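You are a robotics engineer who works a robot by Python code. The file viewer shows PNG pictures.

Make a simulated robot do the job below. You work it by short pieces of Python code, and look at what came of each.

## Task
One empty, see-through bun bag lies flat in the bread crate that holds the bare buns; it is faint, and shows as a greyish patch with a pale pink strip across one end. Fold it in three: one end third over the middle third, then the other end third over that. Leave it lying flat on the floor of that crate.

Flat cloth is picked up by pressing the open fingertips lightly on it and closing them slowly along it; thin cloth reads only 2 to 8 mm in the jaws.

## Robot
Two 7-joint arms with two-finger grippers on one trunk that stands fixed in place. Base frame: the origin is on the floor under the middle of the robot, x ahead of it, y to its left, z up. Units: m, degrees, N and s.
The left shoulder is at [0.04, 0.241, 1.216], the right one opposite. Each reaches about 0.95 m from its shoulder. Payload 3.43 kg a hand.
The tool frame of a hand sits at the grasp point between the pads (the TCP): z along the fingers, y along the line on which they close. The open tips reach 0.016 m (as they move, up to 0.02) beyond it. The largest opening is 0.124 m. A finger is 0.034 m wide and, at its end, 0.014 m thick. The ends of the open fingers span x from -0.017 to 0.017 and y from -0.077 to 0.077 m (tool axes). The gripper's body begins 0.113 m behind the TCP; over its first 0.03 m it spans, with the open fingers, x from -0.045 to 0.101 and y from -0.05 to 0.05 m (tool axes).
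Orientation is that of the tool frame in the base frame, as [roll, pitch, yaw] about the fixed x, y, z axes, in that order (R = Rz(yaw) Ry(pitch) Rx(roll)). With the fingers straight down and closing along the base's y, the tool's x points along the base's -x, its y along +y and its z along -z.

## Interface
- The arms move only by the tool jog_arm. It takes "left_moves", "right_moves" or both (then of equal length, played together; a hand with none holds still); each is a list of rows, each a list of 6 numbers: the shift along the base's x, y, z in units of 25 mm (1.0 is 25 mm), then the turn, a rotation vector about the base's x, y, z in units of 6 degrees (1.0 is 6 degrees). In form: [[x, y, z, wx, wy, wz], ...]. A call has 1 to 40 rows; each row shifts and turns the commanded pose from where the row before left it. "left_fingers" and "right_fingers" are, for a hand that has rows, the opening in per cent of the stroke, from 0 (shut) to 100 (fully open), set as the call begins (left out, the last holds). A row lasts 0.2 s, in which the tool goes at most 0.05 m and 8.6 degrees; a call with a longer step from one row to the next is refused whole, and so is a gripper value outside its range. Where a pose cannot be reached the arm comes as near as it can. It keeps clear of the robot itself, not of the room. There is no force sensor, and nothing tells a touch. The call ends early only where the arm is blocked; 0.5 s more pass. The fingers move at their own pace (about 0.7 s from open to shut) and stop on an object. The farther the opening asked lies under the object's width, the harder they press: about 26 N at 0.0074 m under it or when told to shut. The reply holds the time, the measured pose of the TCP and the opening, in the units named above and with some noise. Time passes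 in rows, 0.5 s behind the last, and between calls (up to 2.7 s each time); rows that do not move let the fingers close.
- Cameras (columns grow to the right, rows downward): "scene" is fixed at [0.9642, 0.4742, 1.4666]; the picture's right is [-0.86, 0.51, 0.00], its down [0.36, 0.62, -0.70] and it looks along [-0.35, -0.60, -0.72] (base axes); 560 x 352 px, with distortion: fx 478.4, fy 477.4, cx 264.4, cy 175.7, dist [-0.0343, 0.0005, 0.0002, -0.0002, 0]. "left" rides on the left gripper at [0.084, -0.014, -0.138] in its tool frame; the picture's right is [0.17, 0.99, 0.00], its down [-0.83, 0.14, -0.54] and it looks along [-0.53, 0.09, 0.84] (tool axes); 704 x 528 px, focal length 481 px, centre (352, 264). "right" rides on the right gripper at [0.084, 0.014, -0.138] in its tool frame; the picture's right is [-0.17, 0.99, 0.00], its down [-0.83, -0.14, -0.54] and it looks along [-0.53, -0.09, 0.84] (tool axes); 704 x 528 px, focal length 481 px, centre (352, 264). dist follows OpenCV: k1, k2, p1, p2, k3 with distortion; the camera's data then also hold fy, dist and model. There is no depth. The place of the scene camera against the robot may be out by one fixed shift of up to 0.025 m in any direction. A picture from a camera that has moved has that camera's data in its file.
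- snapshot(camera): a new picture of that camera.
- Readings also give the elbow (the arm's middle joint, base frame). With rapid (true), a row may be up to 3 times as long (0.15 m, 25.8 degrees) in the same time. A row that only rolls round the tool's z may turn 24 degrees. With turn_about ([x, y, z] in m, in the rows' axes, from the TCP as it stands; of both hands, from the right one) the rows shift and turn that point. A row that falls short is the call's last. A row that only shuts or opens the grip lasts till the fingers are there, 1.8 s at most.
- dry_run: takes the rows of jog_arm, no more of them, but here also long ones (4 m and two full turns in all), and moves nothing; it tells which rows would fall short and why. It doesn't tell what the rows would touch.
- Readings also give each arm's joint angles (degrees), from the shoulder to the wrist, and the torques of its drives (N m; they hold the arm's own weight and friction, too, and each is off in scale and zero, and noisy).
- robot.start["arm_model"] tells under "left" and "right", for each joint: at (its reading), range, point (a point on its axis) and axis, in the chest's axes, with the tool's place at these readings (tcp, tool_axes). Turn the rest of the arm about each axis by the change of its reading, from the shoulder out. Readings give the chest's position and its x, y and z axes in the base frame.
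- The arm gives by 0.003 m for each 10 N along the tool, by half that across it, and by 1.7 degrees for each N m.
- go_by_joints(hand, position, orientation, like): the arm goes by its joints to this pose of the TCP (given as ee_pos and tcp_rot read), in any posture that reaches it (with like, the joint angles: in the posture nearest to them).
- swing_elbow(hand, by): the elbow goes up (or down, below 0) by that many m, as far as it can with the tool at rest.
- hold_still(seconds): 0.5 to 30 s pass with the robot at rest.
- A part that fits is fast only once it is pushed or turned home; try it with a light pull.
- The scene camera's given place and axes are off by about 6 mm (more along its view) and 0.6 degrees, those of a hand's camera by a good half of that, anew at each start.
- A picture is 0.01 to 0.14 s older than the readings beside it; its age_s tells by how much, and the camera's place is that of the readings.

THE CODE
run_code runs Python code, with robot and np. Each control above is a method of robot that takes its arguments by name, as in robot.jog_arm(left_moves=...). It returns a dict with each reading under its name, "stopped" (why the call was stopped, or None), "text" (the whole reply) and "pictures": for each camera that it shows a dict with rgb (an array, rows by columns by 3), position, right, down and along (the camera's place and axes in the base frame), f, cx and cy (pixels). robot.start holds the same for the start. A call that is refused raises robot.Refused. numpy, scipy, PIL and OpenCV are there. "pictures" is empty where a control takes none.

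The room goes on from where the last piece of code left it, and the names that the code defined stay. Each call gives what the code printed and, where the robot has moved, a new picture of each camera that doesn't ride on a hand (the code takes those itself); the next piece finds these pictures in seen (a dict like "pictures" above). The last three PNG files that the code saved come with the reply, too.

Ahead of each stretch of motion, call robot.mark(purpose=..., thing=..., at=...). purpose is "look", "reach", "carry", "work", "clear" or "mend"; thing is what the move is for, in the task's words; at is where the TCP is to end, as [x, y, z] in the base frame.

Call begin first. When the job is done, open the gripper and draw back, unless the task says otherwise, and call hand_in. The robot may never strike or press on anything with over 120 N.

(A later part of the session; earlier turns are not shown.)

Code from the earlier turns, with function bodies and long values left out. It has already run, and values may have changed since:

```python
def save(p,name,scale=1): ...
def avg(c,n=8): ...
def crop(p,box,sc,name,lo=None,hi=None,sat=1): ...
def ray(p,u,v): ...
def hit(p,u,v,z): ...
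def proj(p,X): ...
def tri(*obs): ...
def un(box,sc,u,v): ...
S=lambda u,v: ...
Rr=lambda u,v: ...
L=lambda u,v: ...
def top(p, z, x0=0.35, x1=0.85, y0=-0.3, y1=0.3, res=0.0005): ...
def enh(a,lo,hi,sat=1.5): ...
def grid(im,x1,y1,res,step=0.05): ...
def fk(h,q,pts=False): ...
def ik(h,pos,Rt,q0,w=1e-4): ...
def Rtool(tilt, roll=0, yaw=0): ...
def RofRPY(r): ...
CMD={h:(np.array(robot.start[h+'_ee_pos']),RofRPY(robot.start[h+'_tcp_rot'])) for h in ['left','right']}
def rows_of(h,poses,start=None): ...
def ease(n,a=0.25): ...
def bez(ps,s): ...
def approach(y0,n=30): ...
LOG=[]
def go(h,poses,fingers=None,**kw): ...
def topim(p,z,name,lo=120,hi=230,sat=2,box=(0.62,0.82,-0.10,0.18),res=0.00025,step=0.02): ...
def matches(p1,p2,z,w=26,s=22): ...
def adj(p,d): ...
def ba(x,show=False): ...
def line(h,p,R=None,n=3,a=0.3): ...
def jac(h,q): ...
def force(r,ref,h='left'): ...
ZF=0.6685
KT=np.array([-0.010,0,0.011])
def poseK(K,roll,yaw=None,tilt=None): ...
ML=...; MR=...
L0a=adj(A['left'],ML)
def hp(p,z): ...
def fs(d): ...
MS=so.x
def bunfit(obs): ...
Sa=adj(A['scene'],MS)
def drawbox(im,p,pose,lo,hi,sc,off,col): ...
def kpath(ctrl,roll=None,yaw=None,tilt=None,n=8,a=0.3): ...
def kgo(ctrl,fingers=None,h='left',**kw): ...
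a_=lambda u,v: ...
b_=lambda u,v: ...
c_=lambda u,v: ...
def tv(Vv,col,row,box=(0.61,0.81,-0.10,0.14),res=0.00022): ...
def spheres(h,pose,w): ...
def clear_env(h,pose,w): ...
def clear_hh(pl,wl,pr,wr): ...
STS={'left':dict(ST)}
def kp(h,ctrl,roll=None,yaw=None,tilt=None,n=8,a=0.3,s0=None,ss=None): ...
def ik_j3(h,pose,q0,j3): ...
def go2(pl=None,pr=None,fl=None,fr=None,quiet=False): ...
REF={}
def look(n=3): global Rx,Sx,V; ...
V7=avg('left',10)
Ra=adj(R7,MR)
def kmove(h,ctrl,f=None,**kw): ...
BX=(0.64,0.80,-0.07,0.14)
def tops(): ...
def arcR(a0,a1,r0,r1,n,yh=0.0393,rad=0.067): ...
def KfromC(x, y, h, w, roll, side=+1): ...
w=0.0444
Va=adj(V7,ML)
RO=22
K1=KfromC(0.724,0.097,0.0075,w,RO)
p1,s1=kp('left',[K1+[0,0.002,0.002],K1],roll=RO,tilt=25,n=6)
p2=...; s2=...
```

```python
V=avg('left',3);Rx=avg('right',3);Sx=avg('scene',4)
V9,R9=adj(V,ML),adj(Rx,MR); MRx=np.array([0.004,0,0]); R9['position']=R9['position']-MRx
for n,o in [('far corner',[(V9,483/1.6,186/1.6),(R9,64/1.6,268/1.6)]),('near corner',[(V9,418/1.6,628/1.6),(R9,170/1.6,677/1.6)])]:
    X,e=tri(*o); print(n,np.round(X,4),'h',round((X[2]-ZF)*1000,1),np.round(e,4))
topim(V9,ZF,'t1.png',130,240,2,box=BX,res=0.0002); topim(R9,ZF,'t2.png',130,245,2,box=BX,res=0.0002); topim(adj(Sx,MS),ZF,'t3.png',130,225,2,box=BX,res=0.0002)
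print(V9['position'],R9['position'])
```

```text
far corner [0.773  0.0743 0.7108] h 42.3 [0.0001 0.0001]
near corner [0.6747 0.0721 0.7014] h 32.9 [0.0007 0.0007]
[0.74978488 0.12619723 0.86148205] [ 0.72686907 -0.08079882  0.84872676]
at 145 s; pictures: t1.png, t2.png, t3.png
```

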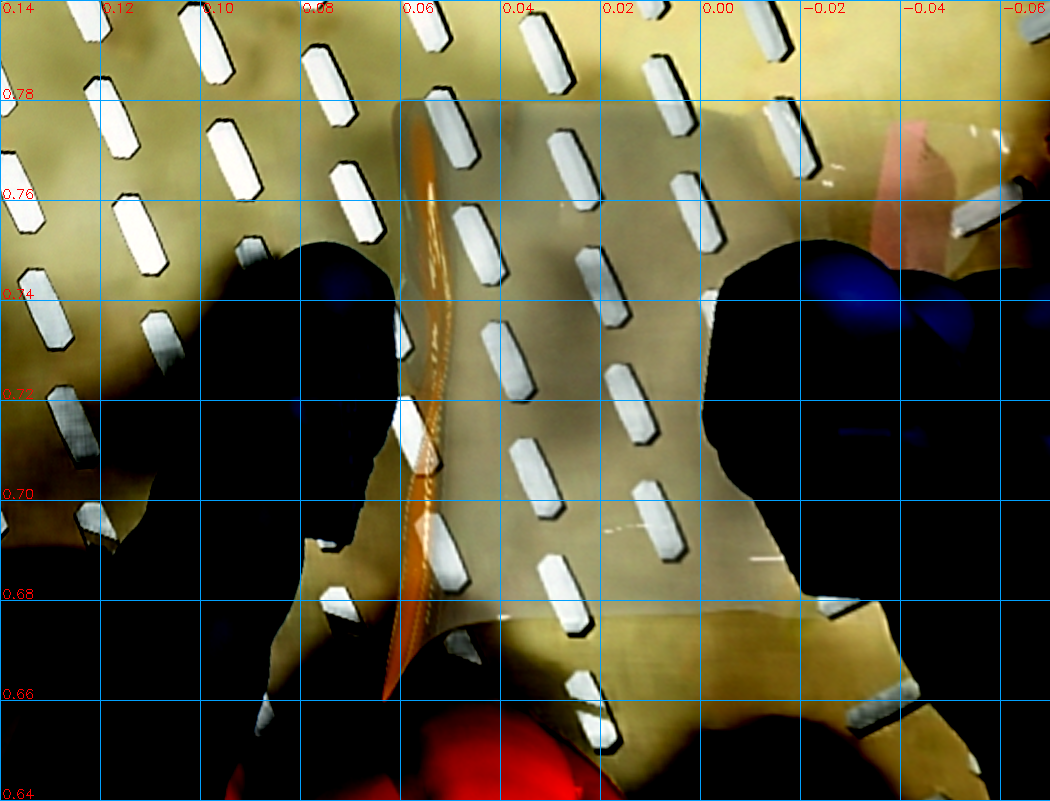

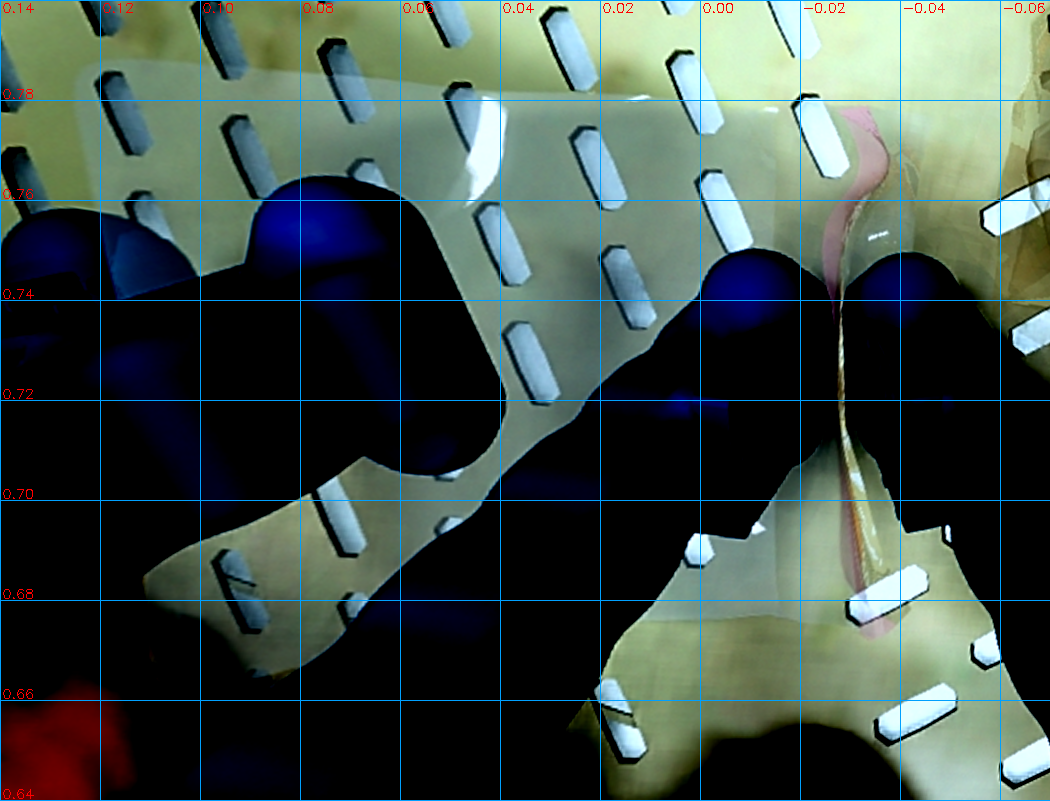

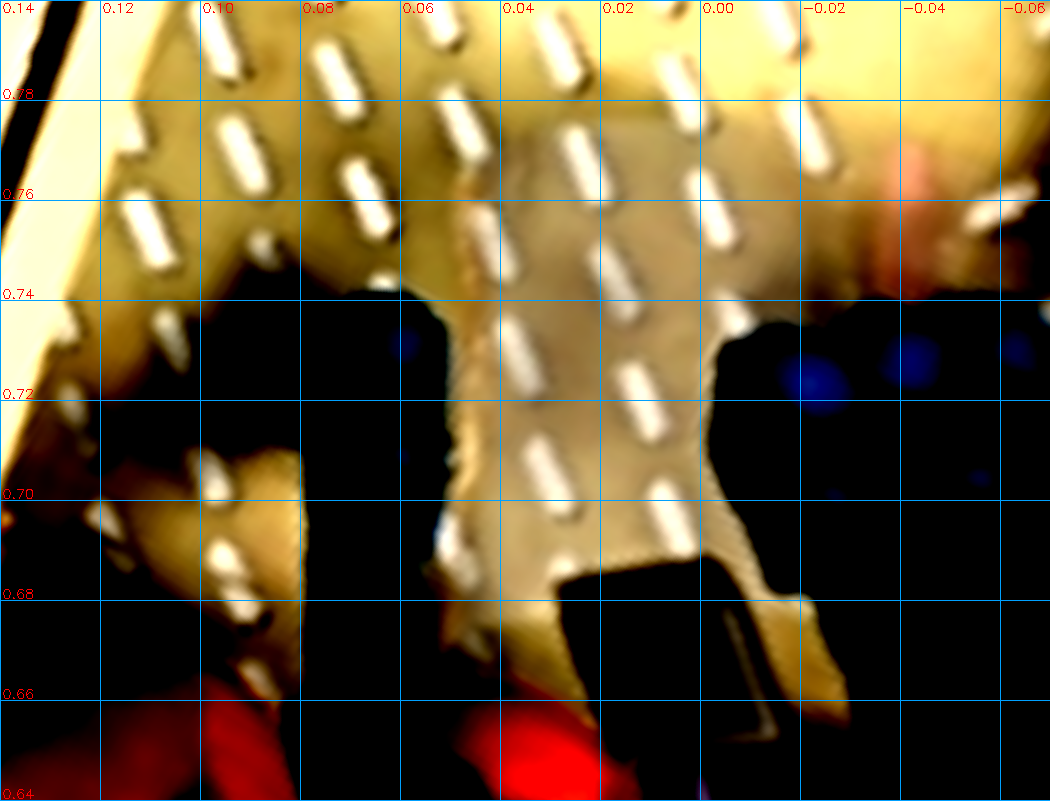

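```python
pr_,sr=kp('right',[[0.723,-0.012,0.678]],roll=-12,n=6)
pl_,sl=kp('left',[[0.724,0.072,0.700],[0.724,0.080,0.697],[0.724,0.080,0.6748]],roll=-1,tilt=28,n=10)
pr_+=[pr_[-1]]*4
print([clear_hh(a,w,b,0) for a,b in zip(pl_,pr_)],[clear_env('left',a,w) for a in pl_[::3]])
robot.mark(purpose='work',thing='hold the middle third of the bun bag down',at=np.round(pl_[-1][0],4).tolist())
r=go2(pl_,pr_); STS['left']=sl;STS['right']=sr
robot.mark(purpose='reach',thing='far corner of the pink end',at=[0.752,-0.02,0.715])
r=kmove('right',[[0.723,-0.012,0.679]],f=14,n=1)
pr_,sr=kp('right',[[0.722,-0.014,0.703],[0.738,-0.018,0.706]],roll=-18,tilt=36,n=6)
print([clear_hh(CMD['left'],w,b,0.03) for b in pr_],clear_env('right',pr_[-1],0.03))
r=go2(None,pr_,fr=22); STS['right']=sr
look(3)
```

```text
[22, 22, 24, 26, 27, 27, 23, 17, 13, 12] [(42, 42, np.float64(19.1)), (37, 47, np.float64(17.4)), (31, 61, np.float64(9.9)), (27, 64, np.float64(-0.5))]
t 147.8 stopped None
  left K [0.7255 0.081  0.6764] err [1.5 1.1 1.6] rot [-0.2 -0.   0.4] open 0.0444 q [58, 6, -80, 44, 57, -61, -113] F [-0.9 -0.2  3.9]
  right K [ 0.7232 -0.0118  0.6784] err [0.3 0.2 0.4] rot [-0.1  0.3 -0. ] open 0.0013 q [59, 5, -86, 45, -145, 47, 45] F [ 0.4 -0.4 -0.9]
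t 148.6 stopped None
  right K [ 0.7224 -0.0114  0.6796] err [-0.5  0.6  0.6] rot [-0.1  0.3 -0. ] open 0.0176 q [59, 6, -86, 45, -145, 47, 45] F [ 1.6  0.4 -2.7]
[13, 15, 16, 19, 22, 24] (20, 97, np.float64(23.8))
t 150.4 stopped None
  left K [0.7253 0.081  0.6764] err [1.3 1.1 1.6] rot [-0.3 -0.   0.4] open 0.0444 q [58, 6, -80, 44, 57, -61, -113] F [ 0.5 -0.2  3. ]
  right K [ 0.7378 -0.0162  0.7052] err [-0.1  1.9 -0.8] rot [-0.1  0.2 -0.1] open 0.0275 q [58, 10, -82, 52, -150, 43, 53] F [ 2.2  0.3 -2.7]
at 150 s; pictures: scene, s.png, l.png, r.png
```

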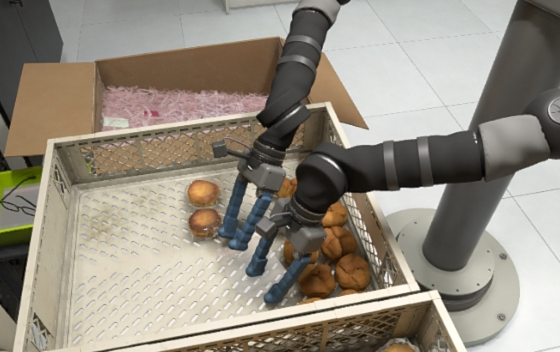

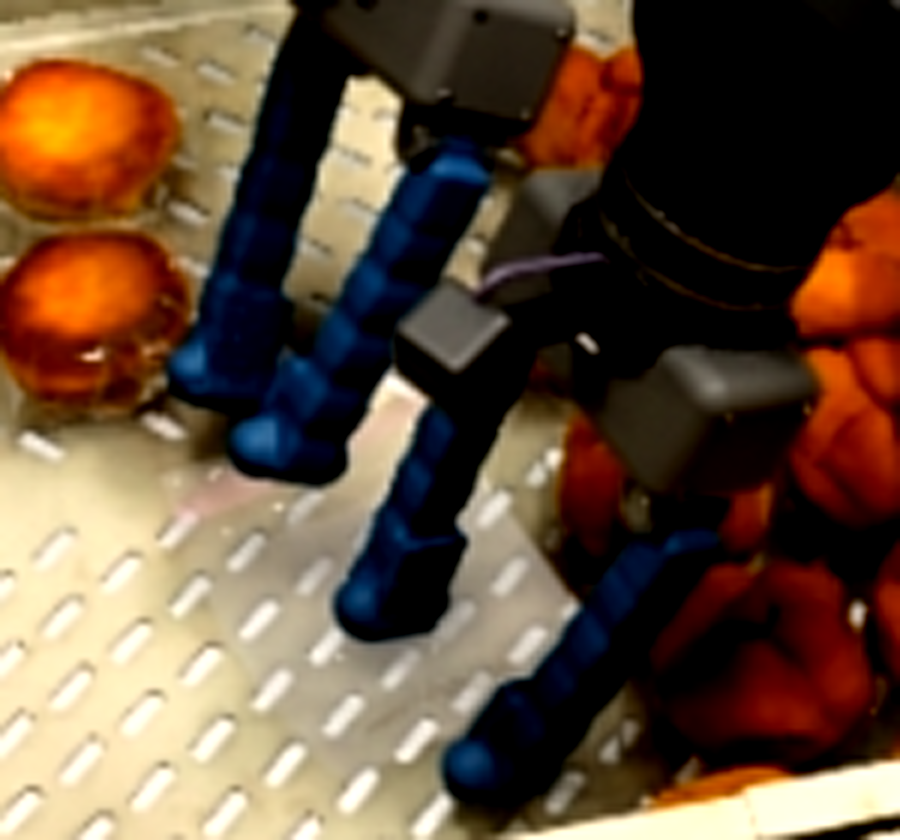

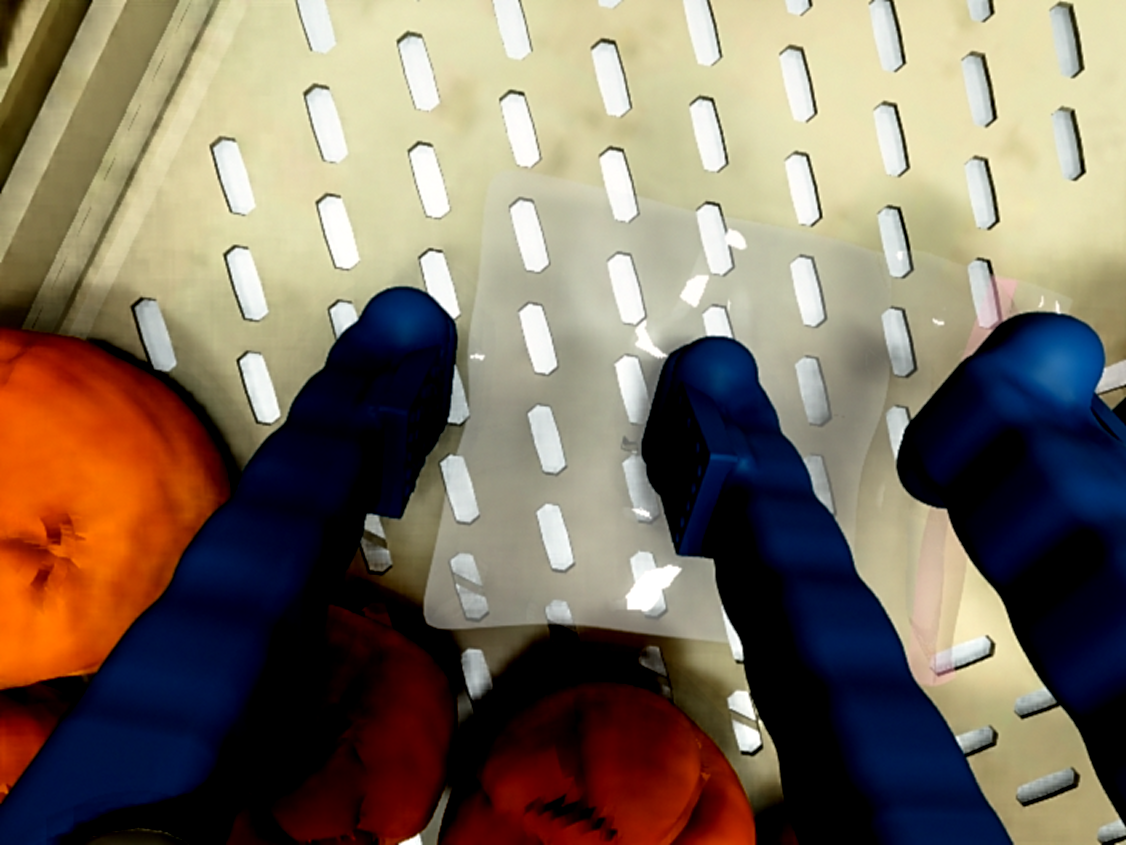

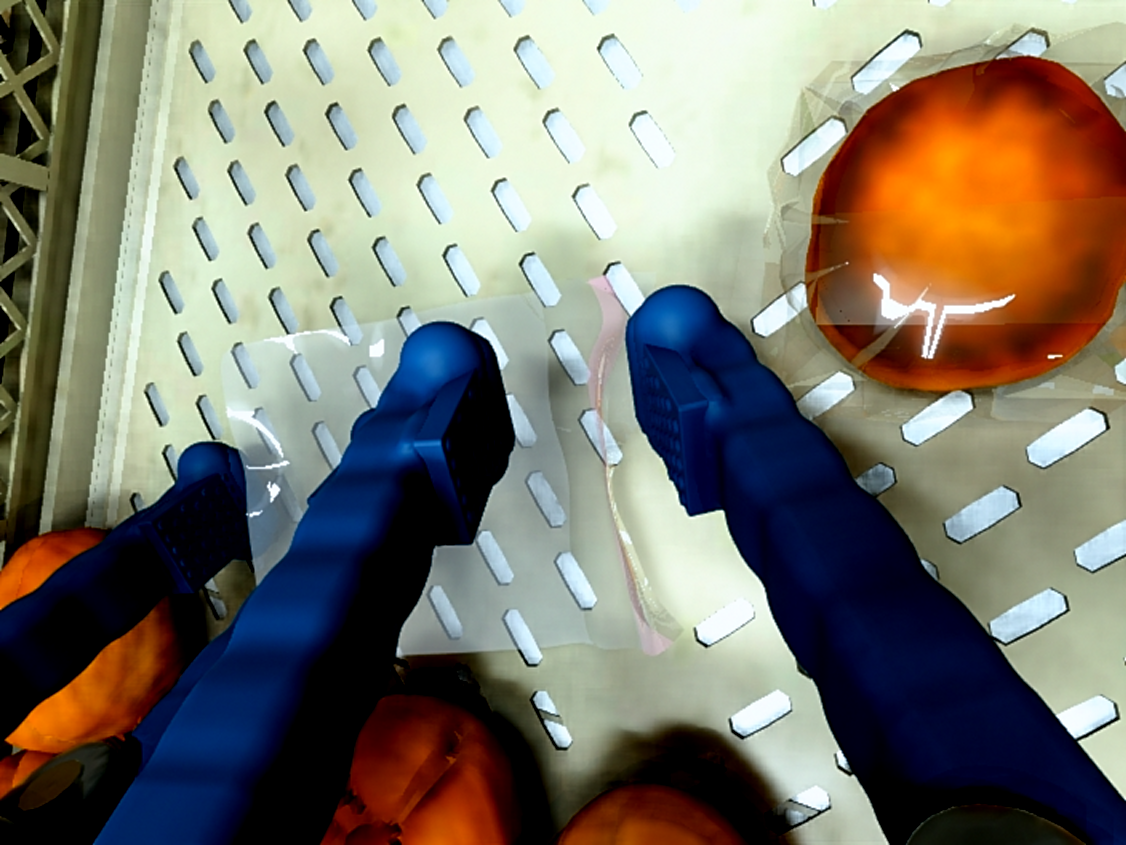

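```python
def RA(p):
    q=adj(p,MR); q['position']=q['position']-np.array([0.004,0,0]); return q
V=avg('left',8);Rx=avg('right',8);Sx=avg('scene',10)
V10,R10,S10=adj(V,ML),RA(Rx),adj(Sx,MS)
BX=(0.65,0.80,-0.07,0.13)
topim(V10,ZF,'t1.png',130,240,2.5,box=BX,res=0.00018); topim(R10,ZF,'t2.png',150,255,2.5,box=BX,res=0.00018); topim(S10,ZF,'t3.png',130,225,2.5,box=BX,res=0.00018)
print(V10['position'],R10['position'])
```

```text
[0.73999593 0.09169906 0.85184734] [ 0.72587496 -0.08583127  0.869881  ]
at 150 s; pictures: t1.png, t2.png, t3.png
```

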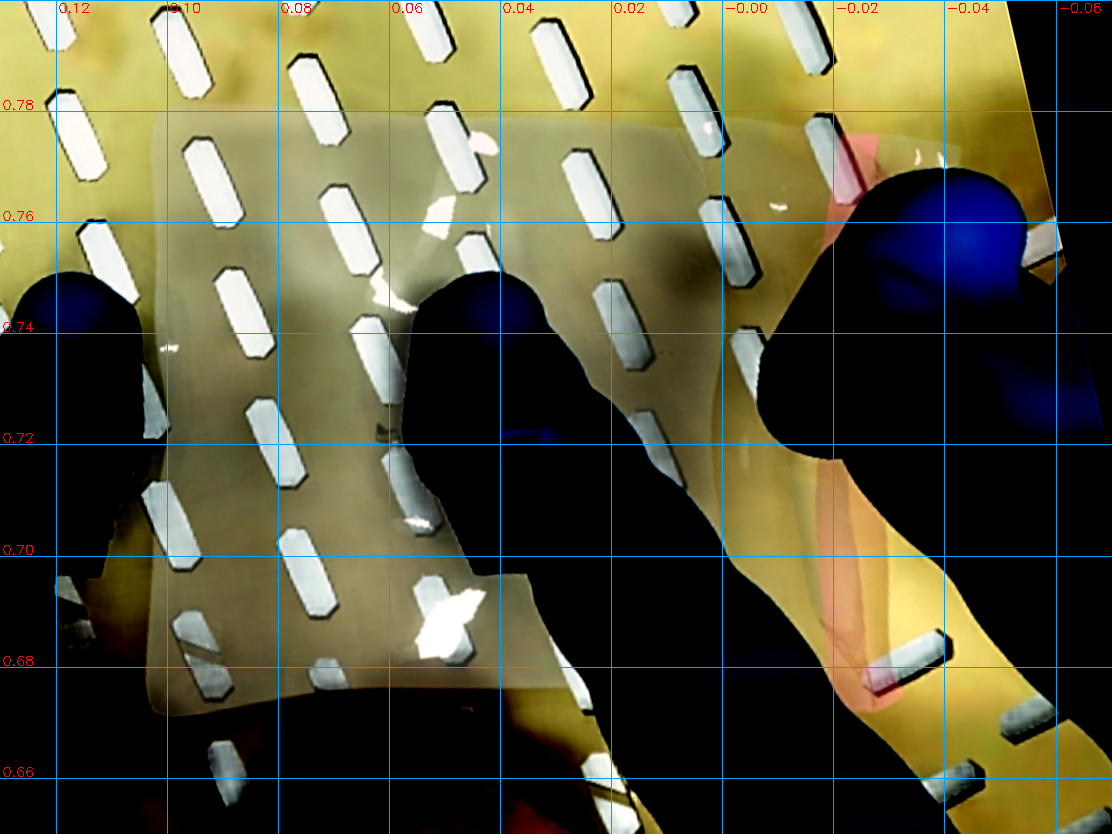

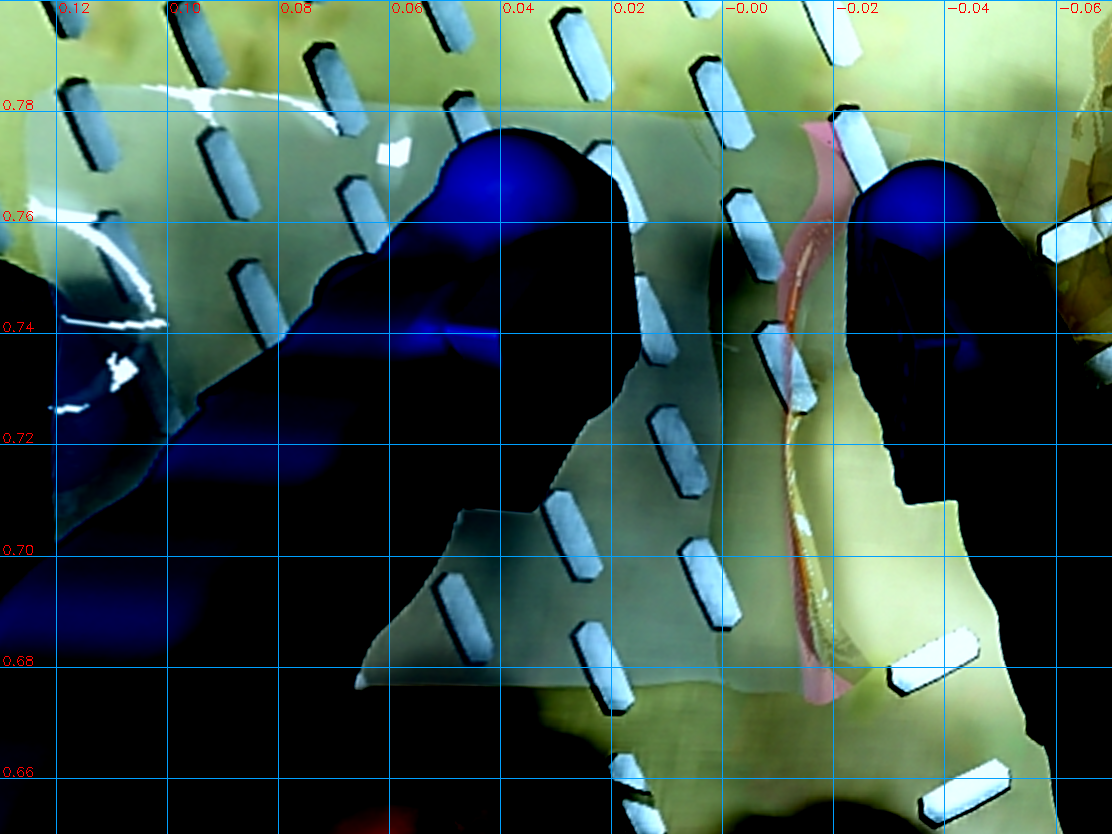

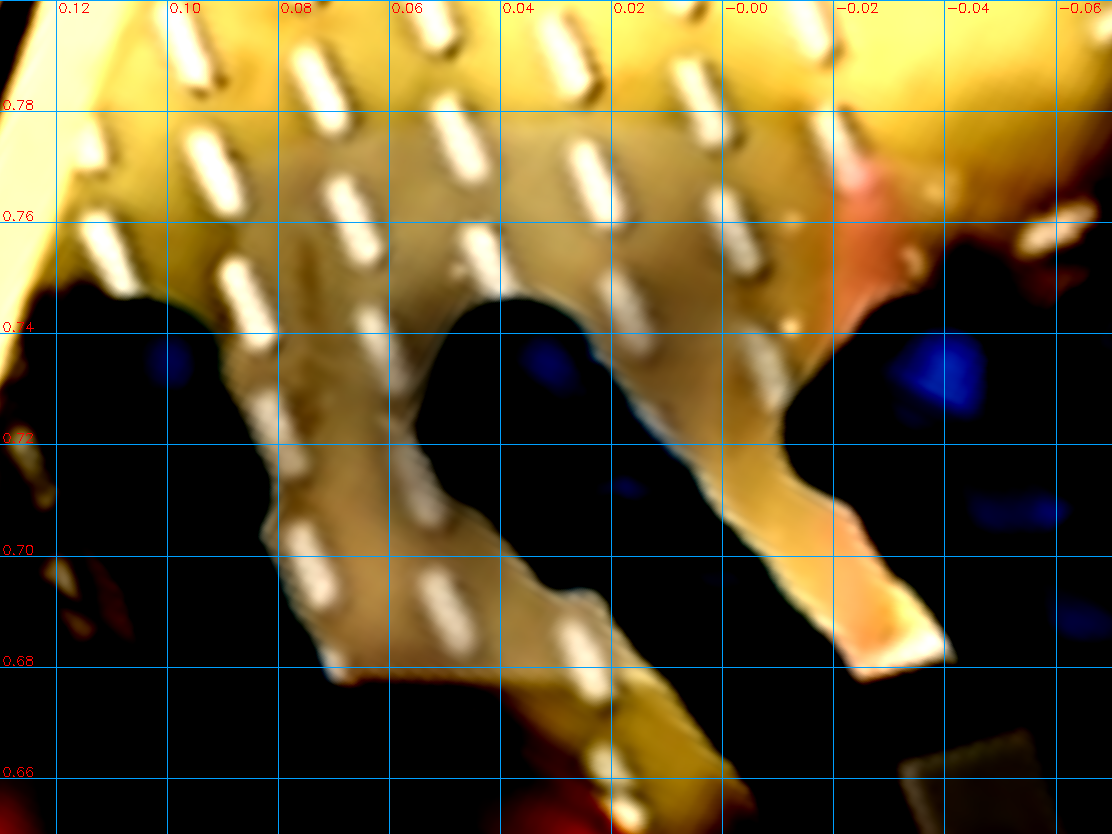

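```python
wr=0.0275; RR=-16
def KR(x,y,h,roll=None,w_=None): return KfromC(x,y,h,wr if w_ is None else w_,RR if roll is None else roll,-1)
p1,s1=kp('right',[KR(0.761,-0.024,0.035),KR(0.761,-0.024,0.02),KR(0.761,-0.027,0.0062)],roll=RR,tilt=38,n=7)
p2,s2=kp('right',[KR(0.761,-0.034,0.0062)],n=3,s0=s1)
print([clear_hh(CMD['left'],w,b,wr) for b in p1+p2],clear_env('right',p2[-1],wr))
print(robot.dry_run(right_moves=rows_of('right',p1+p2))['text'])
REF['right']=LOG[-1]
robot.mark(purpose='mend',thing='smooth the crease out of the pink end',at=np.round(p2[-1][0],4).tolist())
r=go2(None,p1+p2); STS['right']=s2
look(2)
```

```text
[24, 19, 15, 14, 12, 12, 13, 15, 18, 20] (12, 94, np.float64(0.7))
every row is in reach
t 152.8 stopped None
  left K [0.7253 0.0806 0.6764] err [1.3 0.8 1.6] rot [-0.3 -0.   0.5] open 0.0448 q [58, 6, -80, 44, 57, -61, -113] F [ 0.6 -1.   3.5]
  right K [ 0.7613 -0.0125  0.683 ] err [0.4 1.2 1.4] rot [-0.1  0.1  0.2] open 0.0271 q [57, 2, -81, 36, -146, 35, 48] F [-0.1  1.2  2.9]
at 153 s; pictures: scene, s.png, l.png, r.png
```

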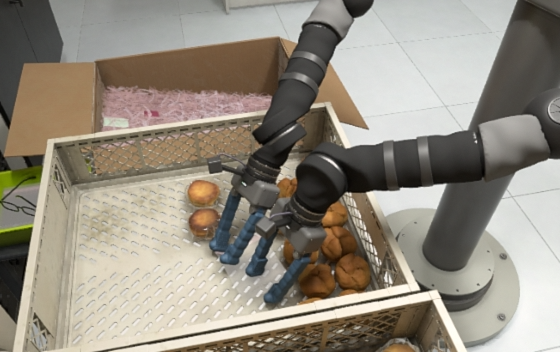

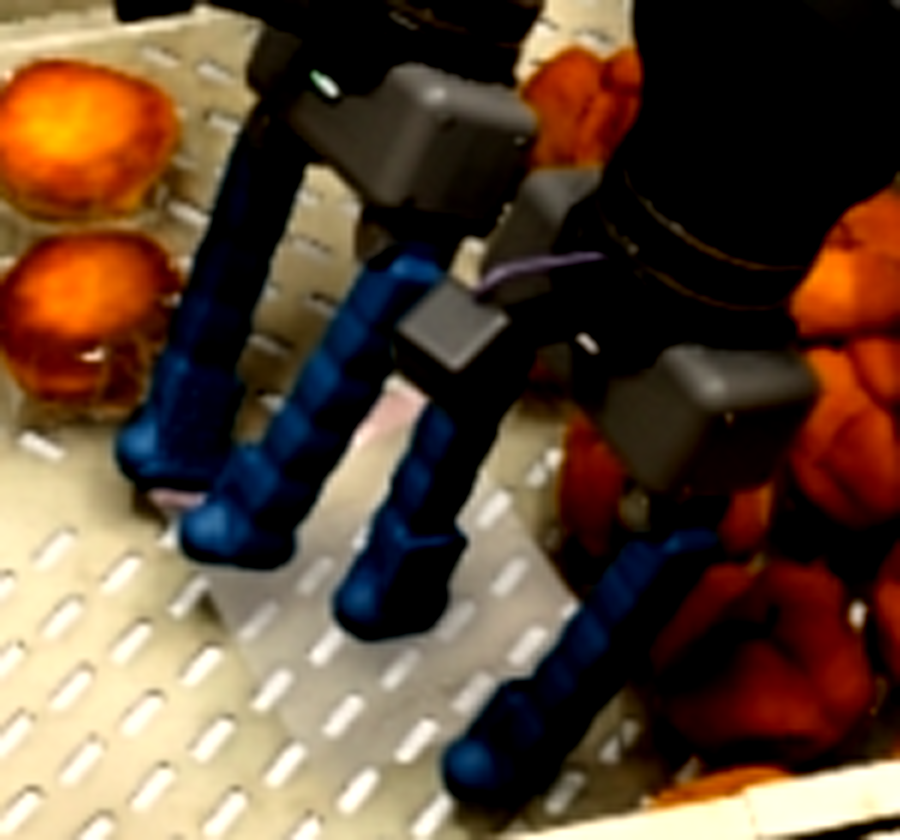

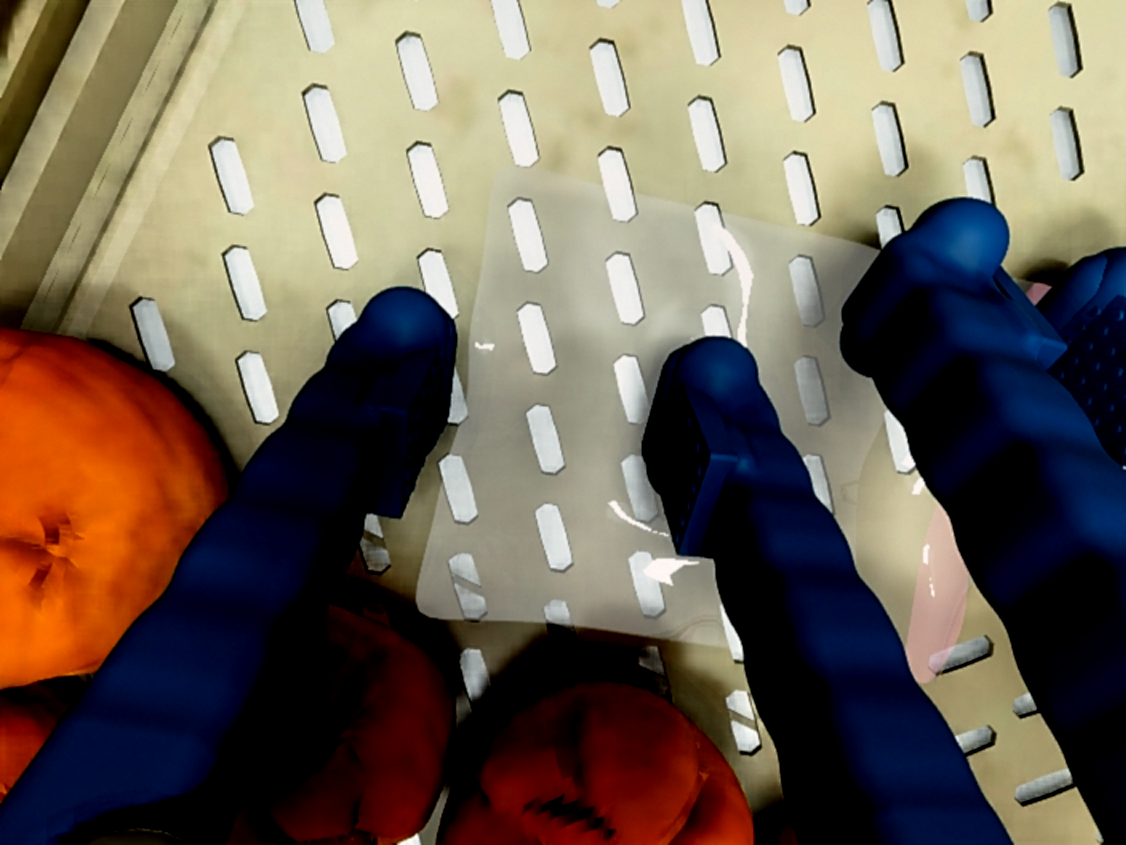

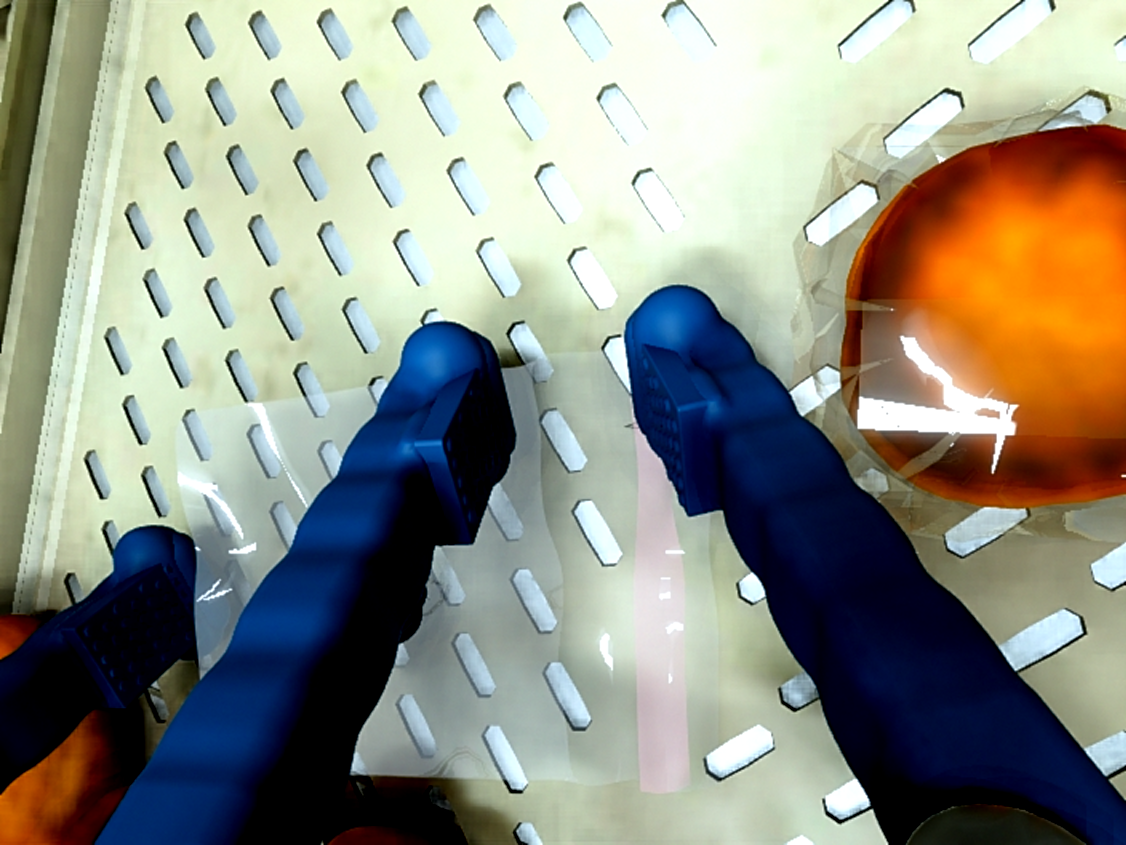

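```python
def views(n=5,save=True):
    global V,Rx,Sx,Va,Ra,Sa_
    V=avg('left',n);Rx=avg('right',n);Sx=avg('scene',n); Va,Ra,Sa_=adj(V,ML),RA(Rx),adj(Sx,MS)
    topim(Va,ZF,'t1.png',120,240,2.5,box=BX,res=0.00018); topim(Ra,ZF,'t2.png',140,255,2.5,box=BX,res=0.00018); topim(Sa_,ZF,'t3.png',120,225,2.5,box=BX,res=0.00018)
    print('cams',np.round(Va['position'],4),np.round(Ra['position'],4))
views()
```

```text
cams [0.7399 0.0914 0.8518] [ 0.7431 -0.0742  0.8485]
at 153 s; pictures: t1.png, t2.png, t3.png
```

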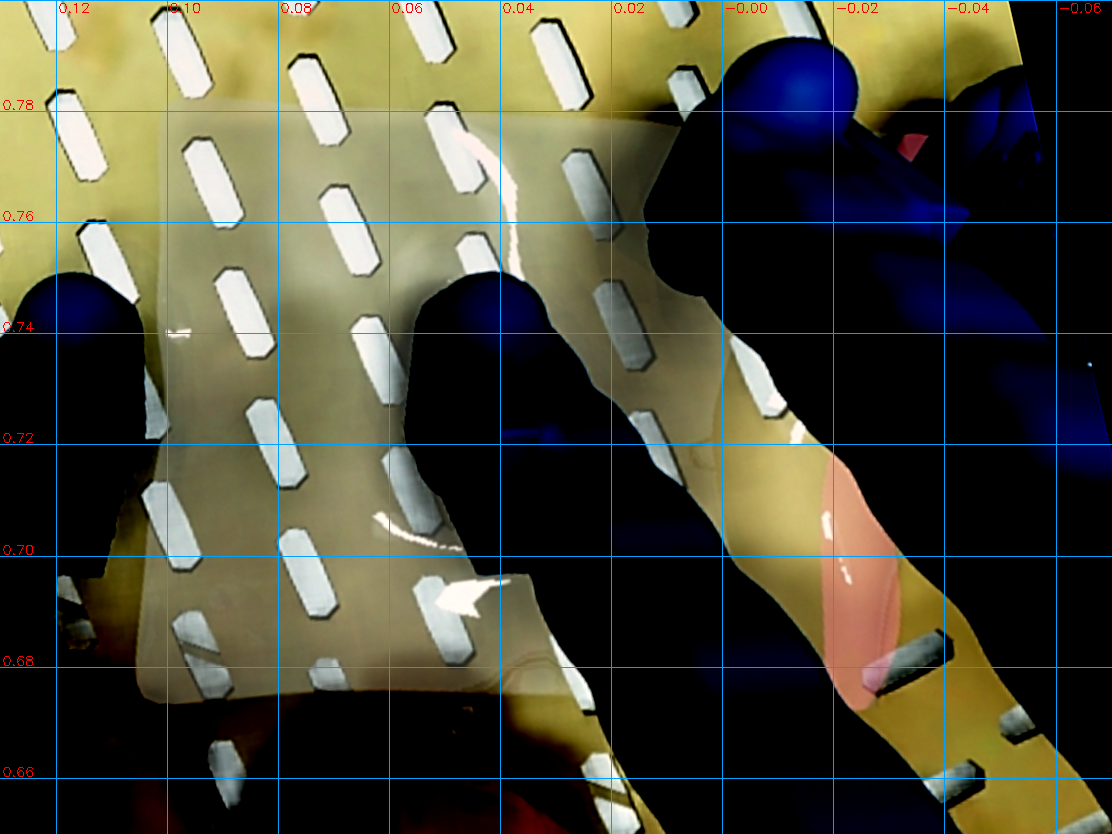

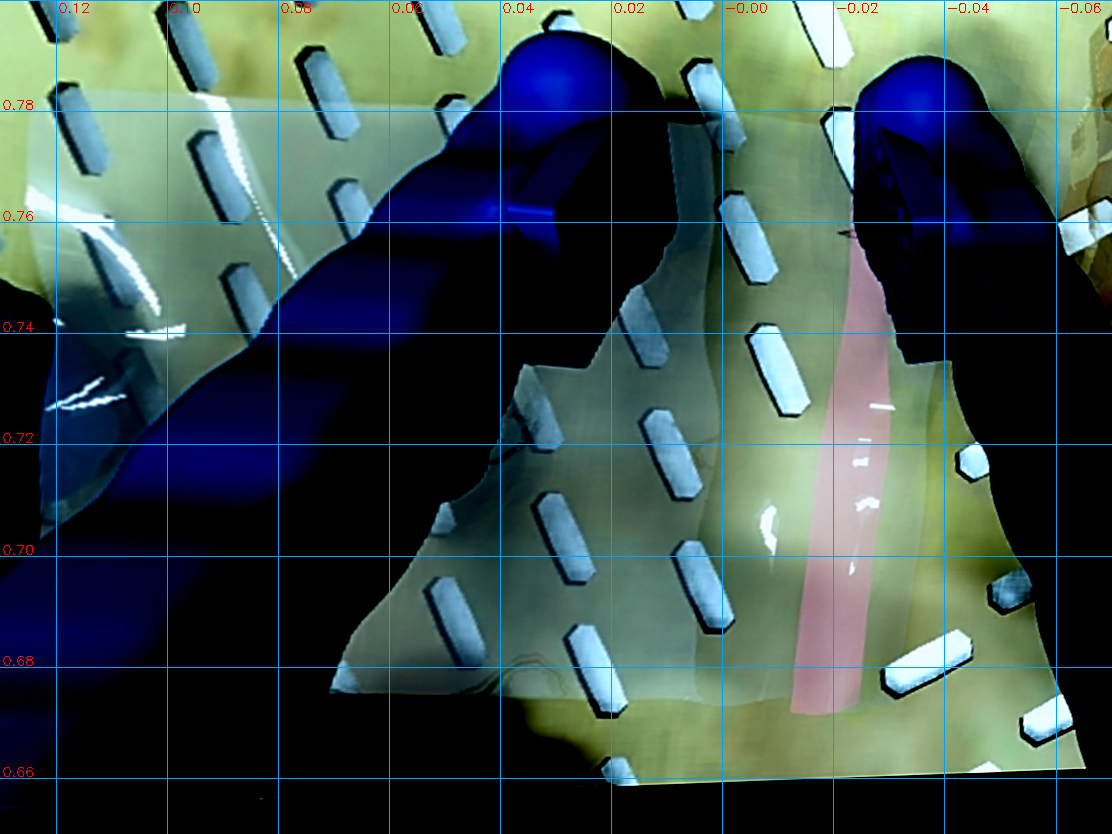

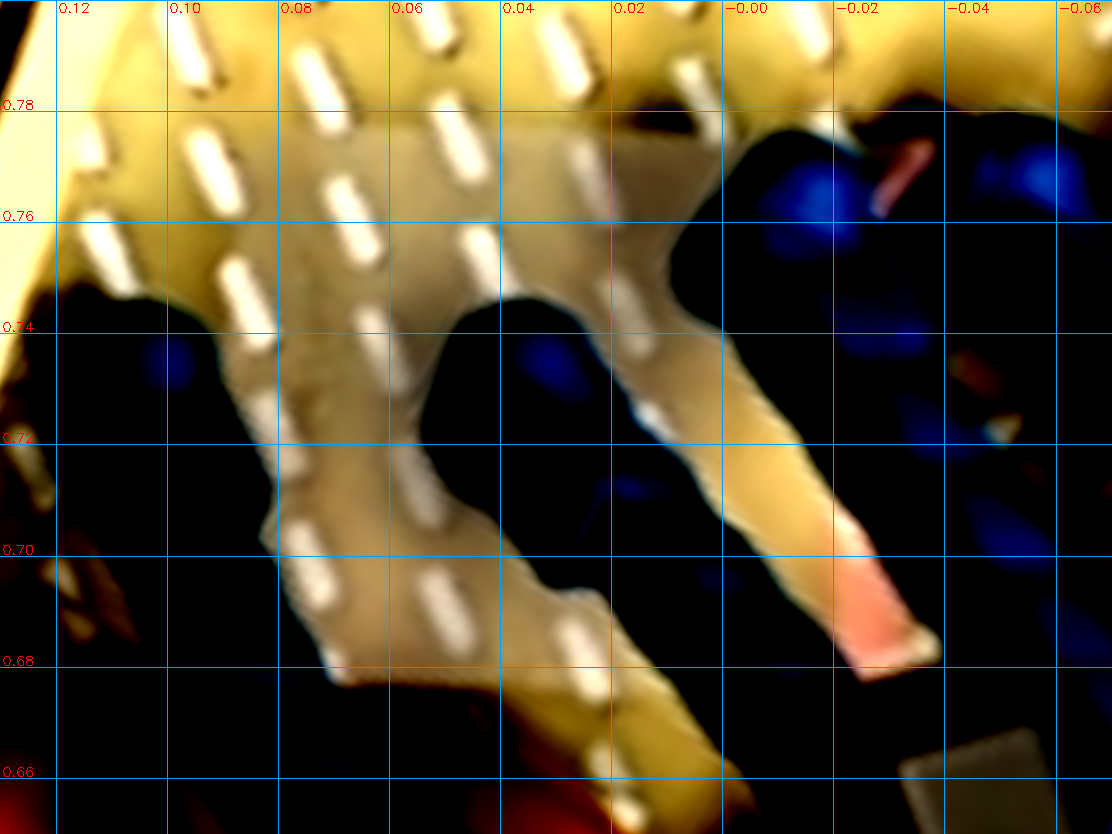

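```python
p1,s1=kp('right',[KR(0.758,-0.034,0.035),KR(0.69,-0.022,0.05),KR(0.69,-0.020,0.02),KR(0.69,-0.024,0.0062)],roll=-17,tilt=28,n=10)
p2,s2=kp('right',[KR(0.69,-0.033,0.0062)],n=3,s0=s1)
cl=[clear_hh(CMD['left'],w,b,wr) for b in p1+p2]; ce=[clear_env('right',b,wr)[0] for b in p1+p2]; print(cl,ce)
d=robot.dry_run(right_moves=rows_of('right',p1+p2))['text']; print(d)
if min(cl)>=6 and min(ce)>=6 and 'every' in d:
    robot.mark(purpose='mend',thing='smooth the crease out of the pink end',at=np.round(p2[-1][0],4).tolist())
    r=go2(None,p1+p2); STS['right']=s2
    views(3)
```

```text
[19, 19, 17, 12, 8, 6, 6, 9, 10, 11, 13, 17, 19] [13, 16, 24, 34, 43, 39, 30, 26, 24, 24, 26, 28, 29]
every row is in reach
t 155.6 stopped None
  left K [0.7251 0.0805 0.6764] err [1.1 0.7 1.6] rot [-0.4 -0.   0.2] open 0.0448 q [58, 6, -80, 44, 57, -61, -113] F [ 1.3 -1.2  2.2]
  right K [ 0.69   -0.0101  0.6823] err [0.  2.5 0.6] rot [0.  0.1 0.1] open 0.0271 q [58, 12, -86, 57, -143, 48, 48] F [0.3 1.4 4.3]
cams [0.7398 0.0914 0.8518] [ 0.7031 -0.0775  0.8468]
at 156 s; pictures: scene, t1.png, t2.png, t3.png
```

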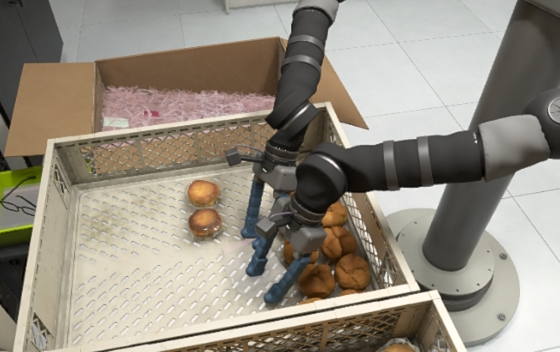

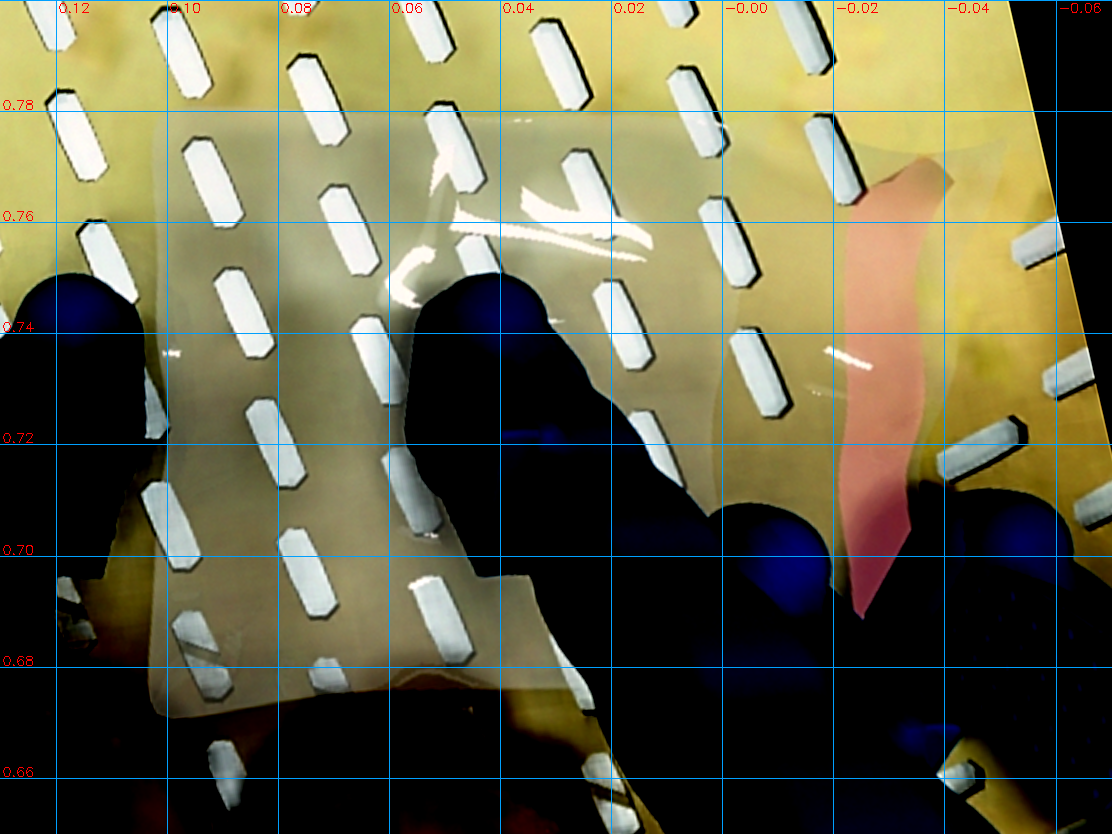

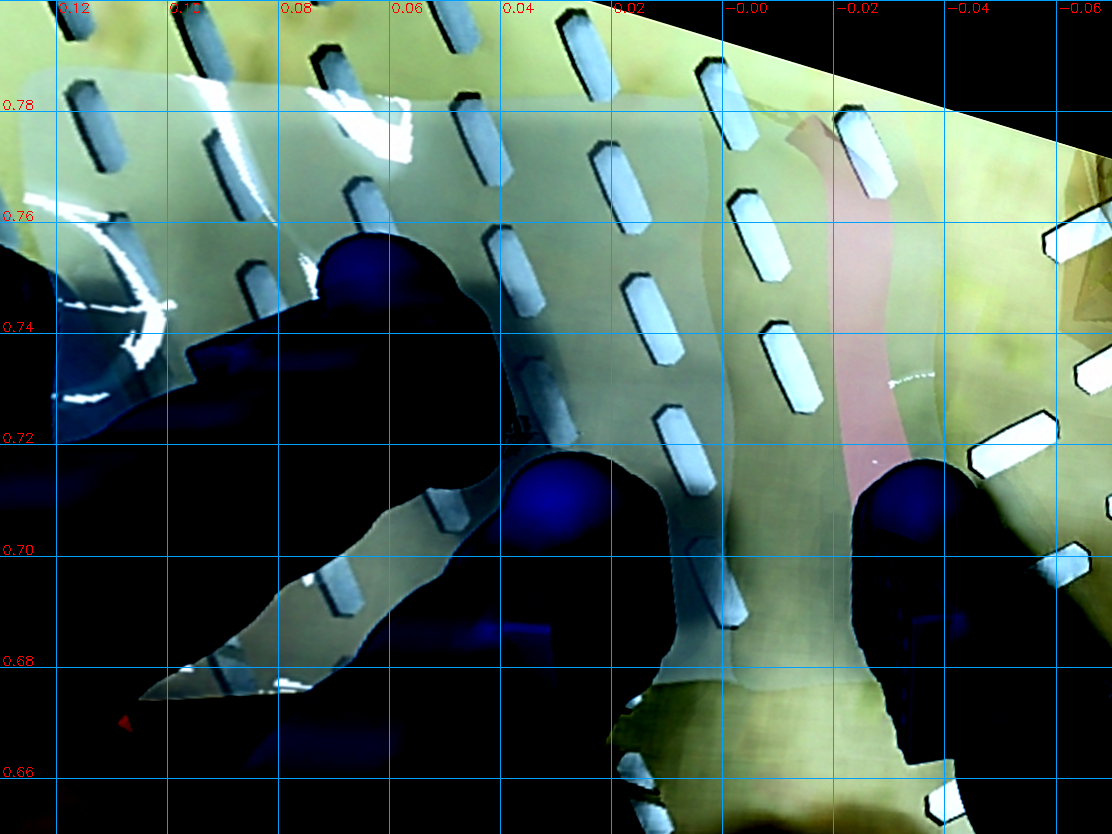

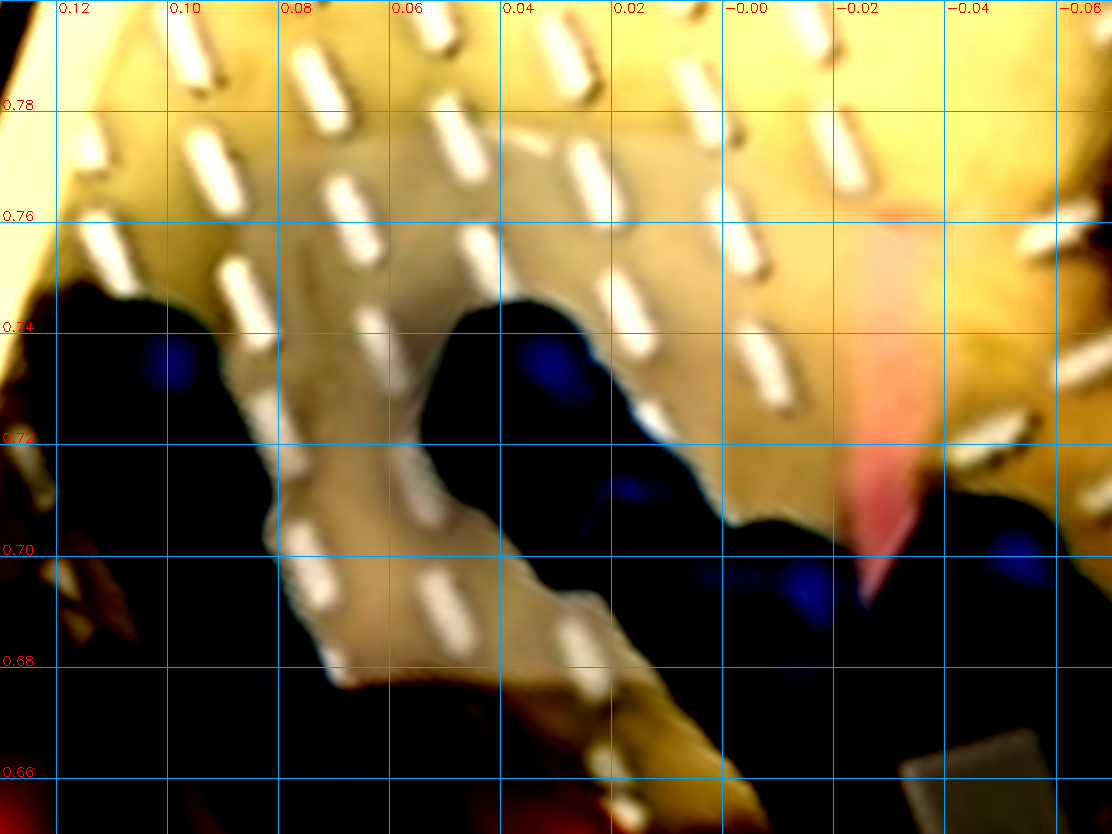

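```python
wr=0.0444
pR1,sR1=kp('right',[[0.692,-0.014,0.705],[0.724,-0.036,0.712],[0.724,-0.036,0.69],[0.724,-0.036,0.675]],roll=1.5,tilt=31,n=10)
print([clear_hh(CMD['left'],w,b,wr) for b in pR1],[clear_env('right',b,wr)[0] for b in pR1])
pL1,sL1=kp('left',[KfromC(0.725,0.106,0.006,w,8),KfromC(0.725,0.104,0.016,w,14),[0.725,0.062,ZF+0.031]],roll=18,tilt=28,n=9)
print([clear_hh(a,w,pR1[-1],wr) for a in pL1],[clear_env('left',a,w) for a in pL1])
def arcL(a0,a1,r0,r1,n,yh=-0.002,rad=0.088,x=0.725):
    ps=[]
    for s in ease(n,0.3):
        a=np.radians(a0+(a1-a0)*s); ro=r0+(r1-r0)*s
        K=np.array([x,yh+rad*np.cos(a),ZF+rad*np.sin(a)]); ps.append(poseK(K,ro,0,28))
    return ps,dict(K=K,roll=r1,yaw=0.,tilt=28.)
pL2,sL2=kp('left',[[0.725,0.066,ZF+0.062],[0.725,0.048,ZF+0.079],[0.725,0.021,ZF+0.085]],roll=22,n=10,s0=sL1)
print([clear_hh(a,0,pR1[-1],wr) for a in pL2],[round(np.hypot(p[0][1]+(p[1]@KT)[1]+0.002,p[0][2]+(p[1]@KT)[2]-ZF)*1000) for p in pL2])
print(robot.dry_run(right_moves=rows_of('right',pR1+[pR1[-1]]*19),left_moves=rows_of('left',[CMD['left']]*10+pL1+pL2))['text'])
```

```text
[11, 10, 12, 16, 20, 19, 15, 10, 5, 3] [26, 30, 30, 23, 15, 8, 2, -1, -1, -1]
[5, 11, 17, 20, 23, 20, 17, 15, 14] [(27, 64, np.float64(0.4)), (28, 64, np.float64(1.8)), (29, 61, np.float64(3.8)), (30, 55, np.float64(6.4)), (32, 50, np.float64(9.2)), (33, 46, np.float64(11.9)), (35, 43, np.float64(13.9)), (35, 42, np.float64(14.9)), (36, 41, np.float64(15.1))]
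[30, 31, 32, 30, 28, 23, 19, 15, 13, 12] [72, 76, 81, 85, 87, 88, 89, 88, 88, 88]
every row is in reach
at 156 s; pictures: scene
```

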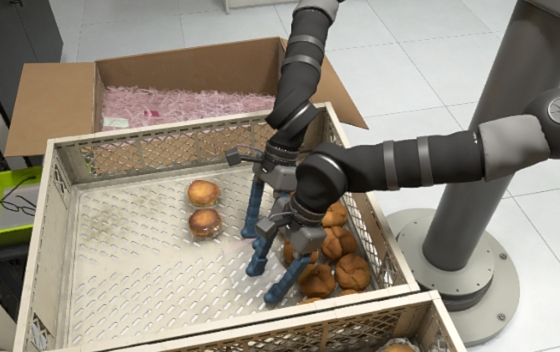

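```python
wr=0.032
pR1,sR1=kp('right',[[0.692,-0.014,0.705],[0.723,-0.029,0.712],[0.723,-0.0295,0.69],[0.723,-0.0295,0.6745]],roll=1.8,tilt=31,n=10)
pL0,sL0=kp('left',[KfromC(0.725,0.110,0.008,w,9)],roll=9,n=6); pL0=[CMD['left']]*2+pL0+[pL0[-1]]*2
pL1,sL1=kp('left',[KfromC(0.725,0.104,0.008,w,11),KfromC(0.725,0.103,0.017,w,14),[0.725,0.062,ZF+0.031]],roll=18,tilt=28,n=8,s0=sL0)
pl_=pL0+pL1; pr_=pR1+[pR1[-1]]*8
cl=[clear_hh(a,w,b,wr) for a,b in zip(pl_,pr_)]; ce=[clear_env('right',b,wr)[0] for b in pR1]; print(cl,ce,[clear_env('left',a,w)[:2] for a in pl_[::3]])
if min(cl)>=6 and min(ce)>=6:
    robot.mark(purpose='reach',thing='far end third of the bun bag, pink end held down',at=np.round(pl_[-1][0],4).tolist())
    r=go2(pl_,pr_,fr=26); STS['left']=sL1; STS['right']=sR1
    look(2)
```

```text
[17, 16, 18, 22, 26, 29, 29, 27, 24, 22, 22, 23, 24, 22, 20, 16, 14, 12] [29, 33, 35, 30, 24, 17, 13, 10, 10, 10] [(27, 64), (27, 63), (26, 46), (26, 44), (29, 41), (34, 40)]
t 159.6 stopped None
  left K [0.7258 0.0611 0.7006] err [ 0.8 -1.   1.1] rot [0.1 0.1 0.2] open 0.0443 q [57, 14, -76, 52, 68, -49, -121] F [-1.8  0.8 -0.3]
  right K [ 0.7221 -0.0285  0.678 ] err [-0.8  0.9  3.5] rot [0.1 0.3 0.2] open 0.032 q [64, 0, -98, 40, -147, 55, 47] F [0.5 1.7 4.9]
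at 160 s; pictures: scene, s.png, l.png, r.png
```

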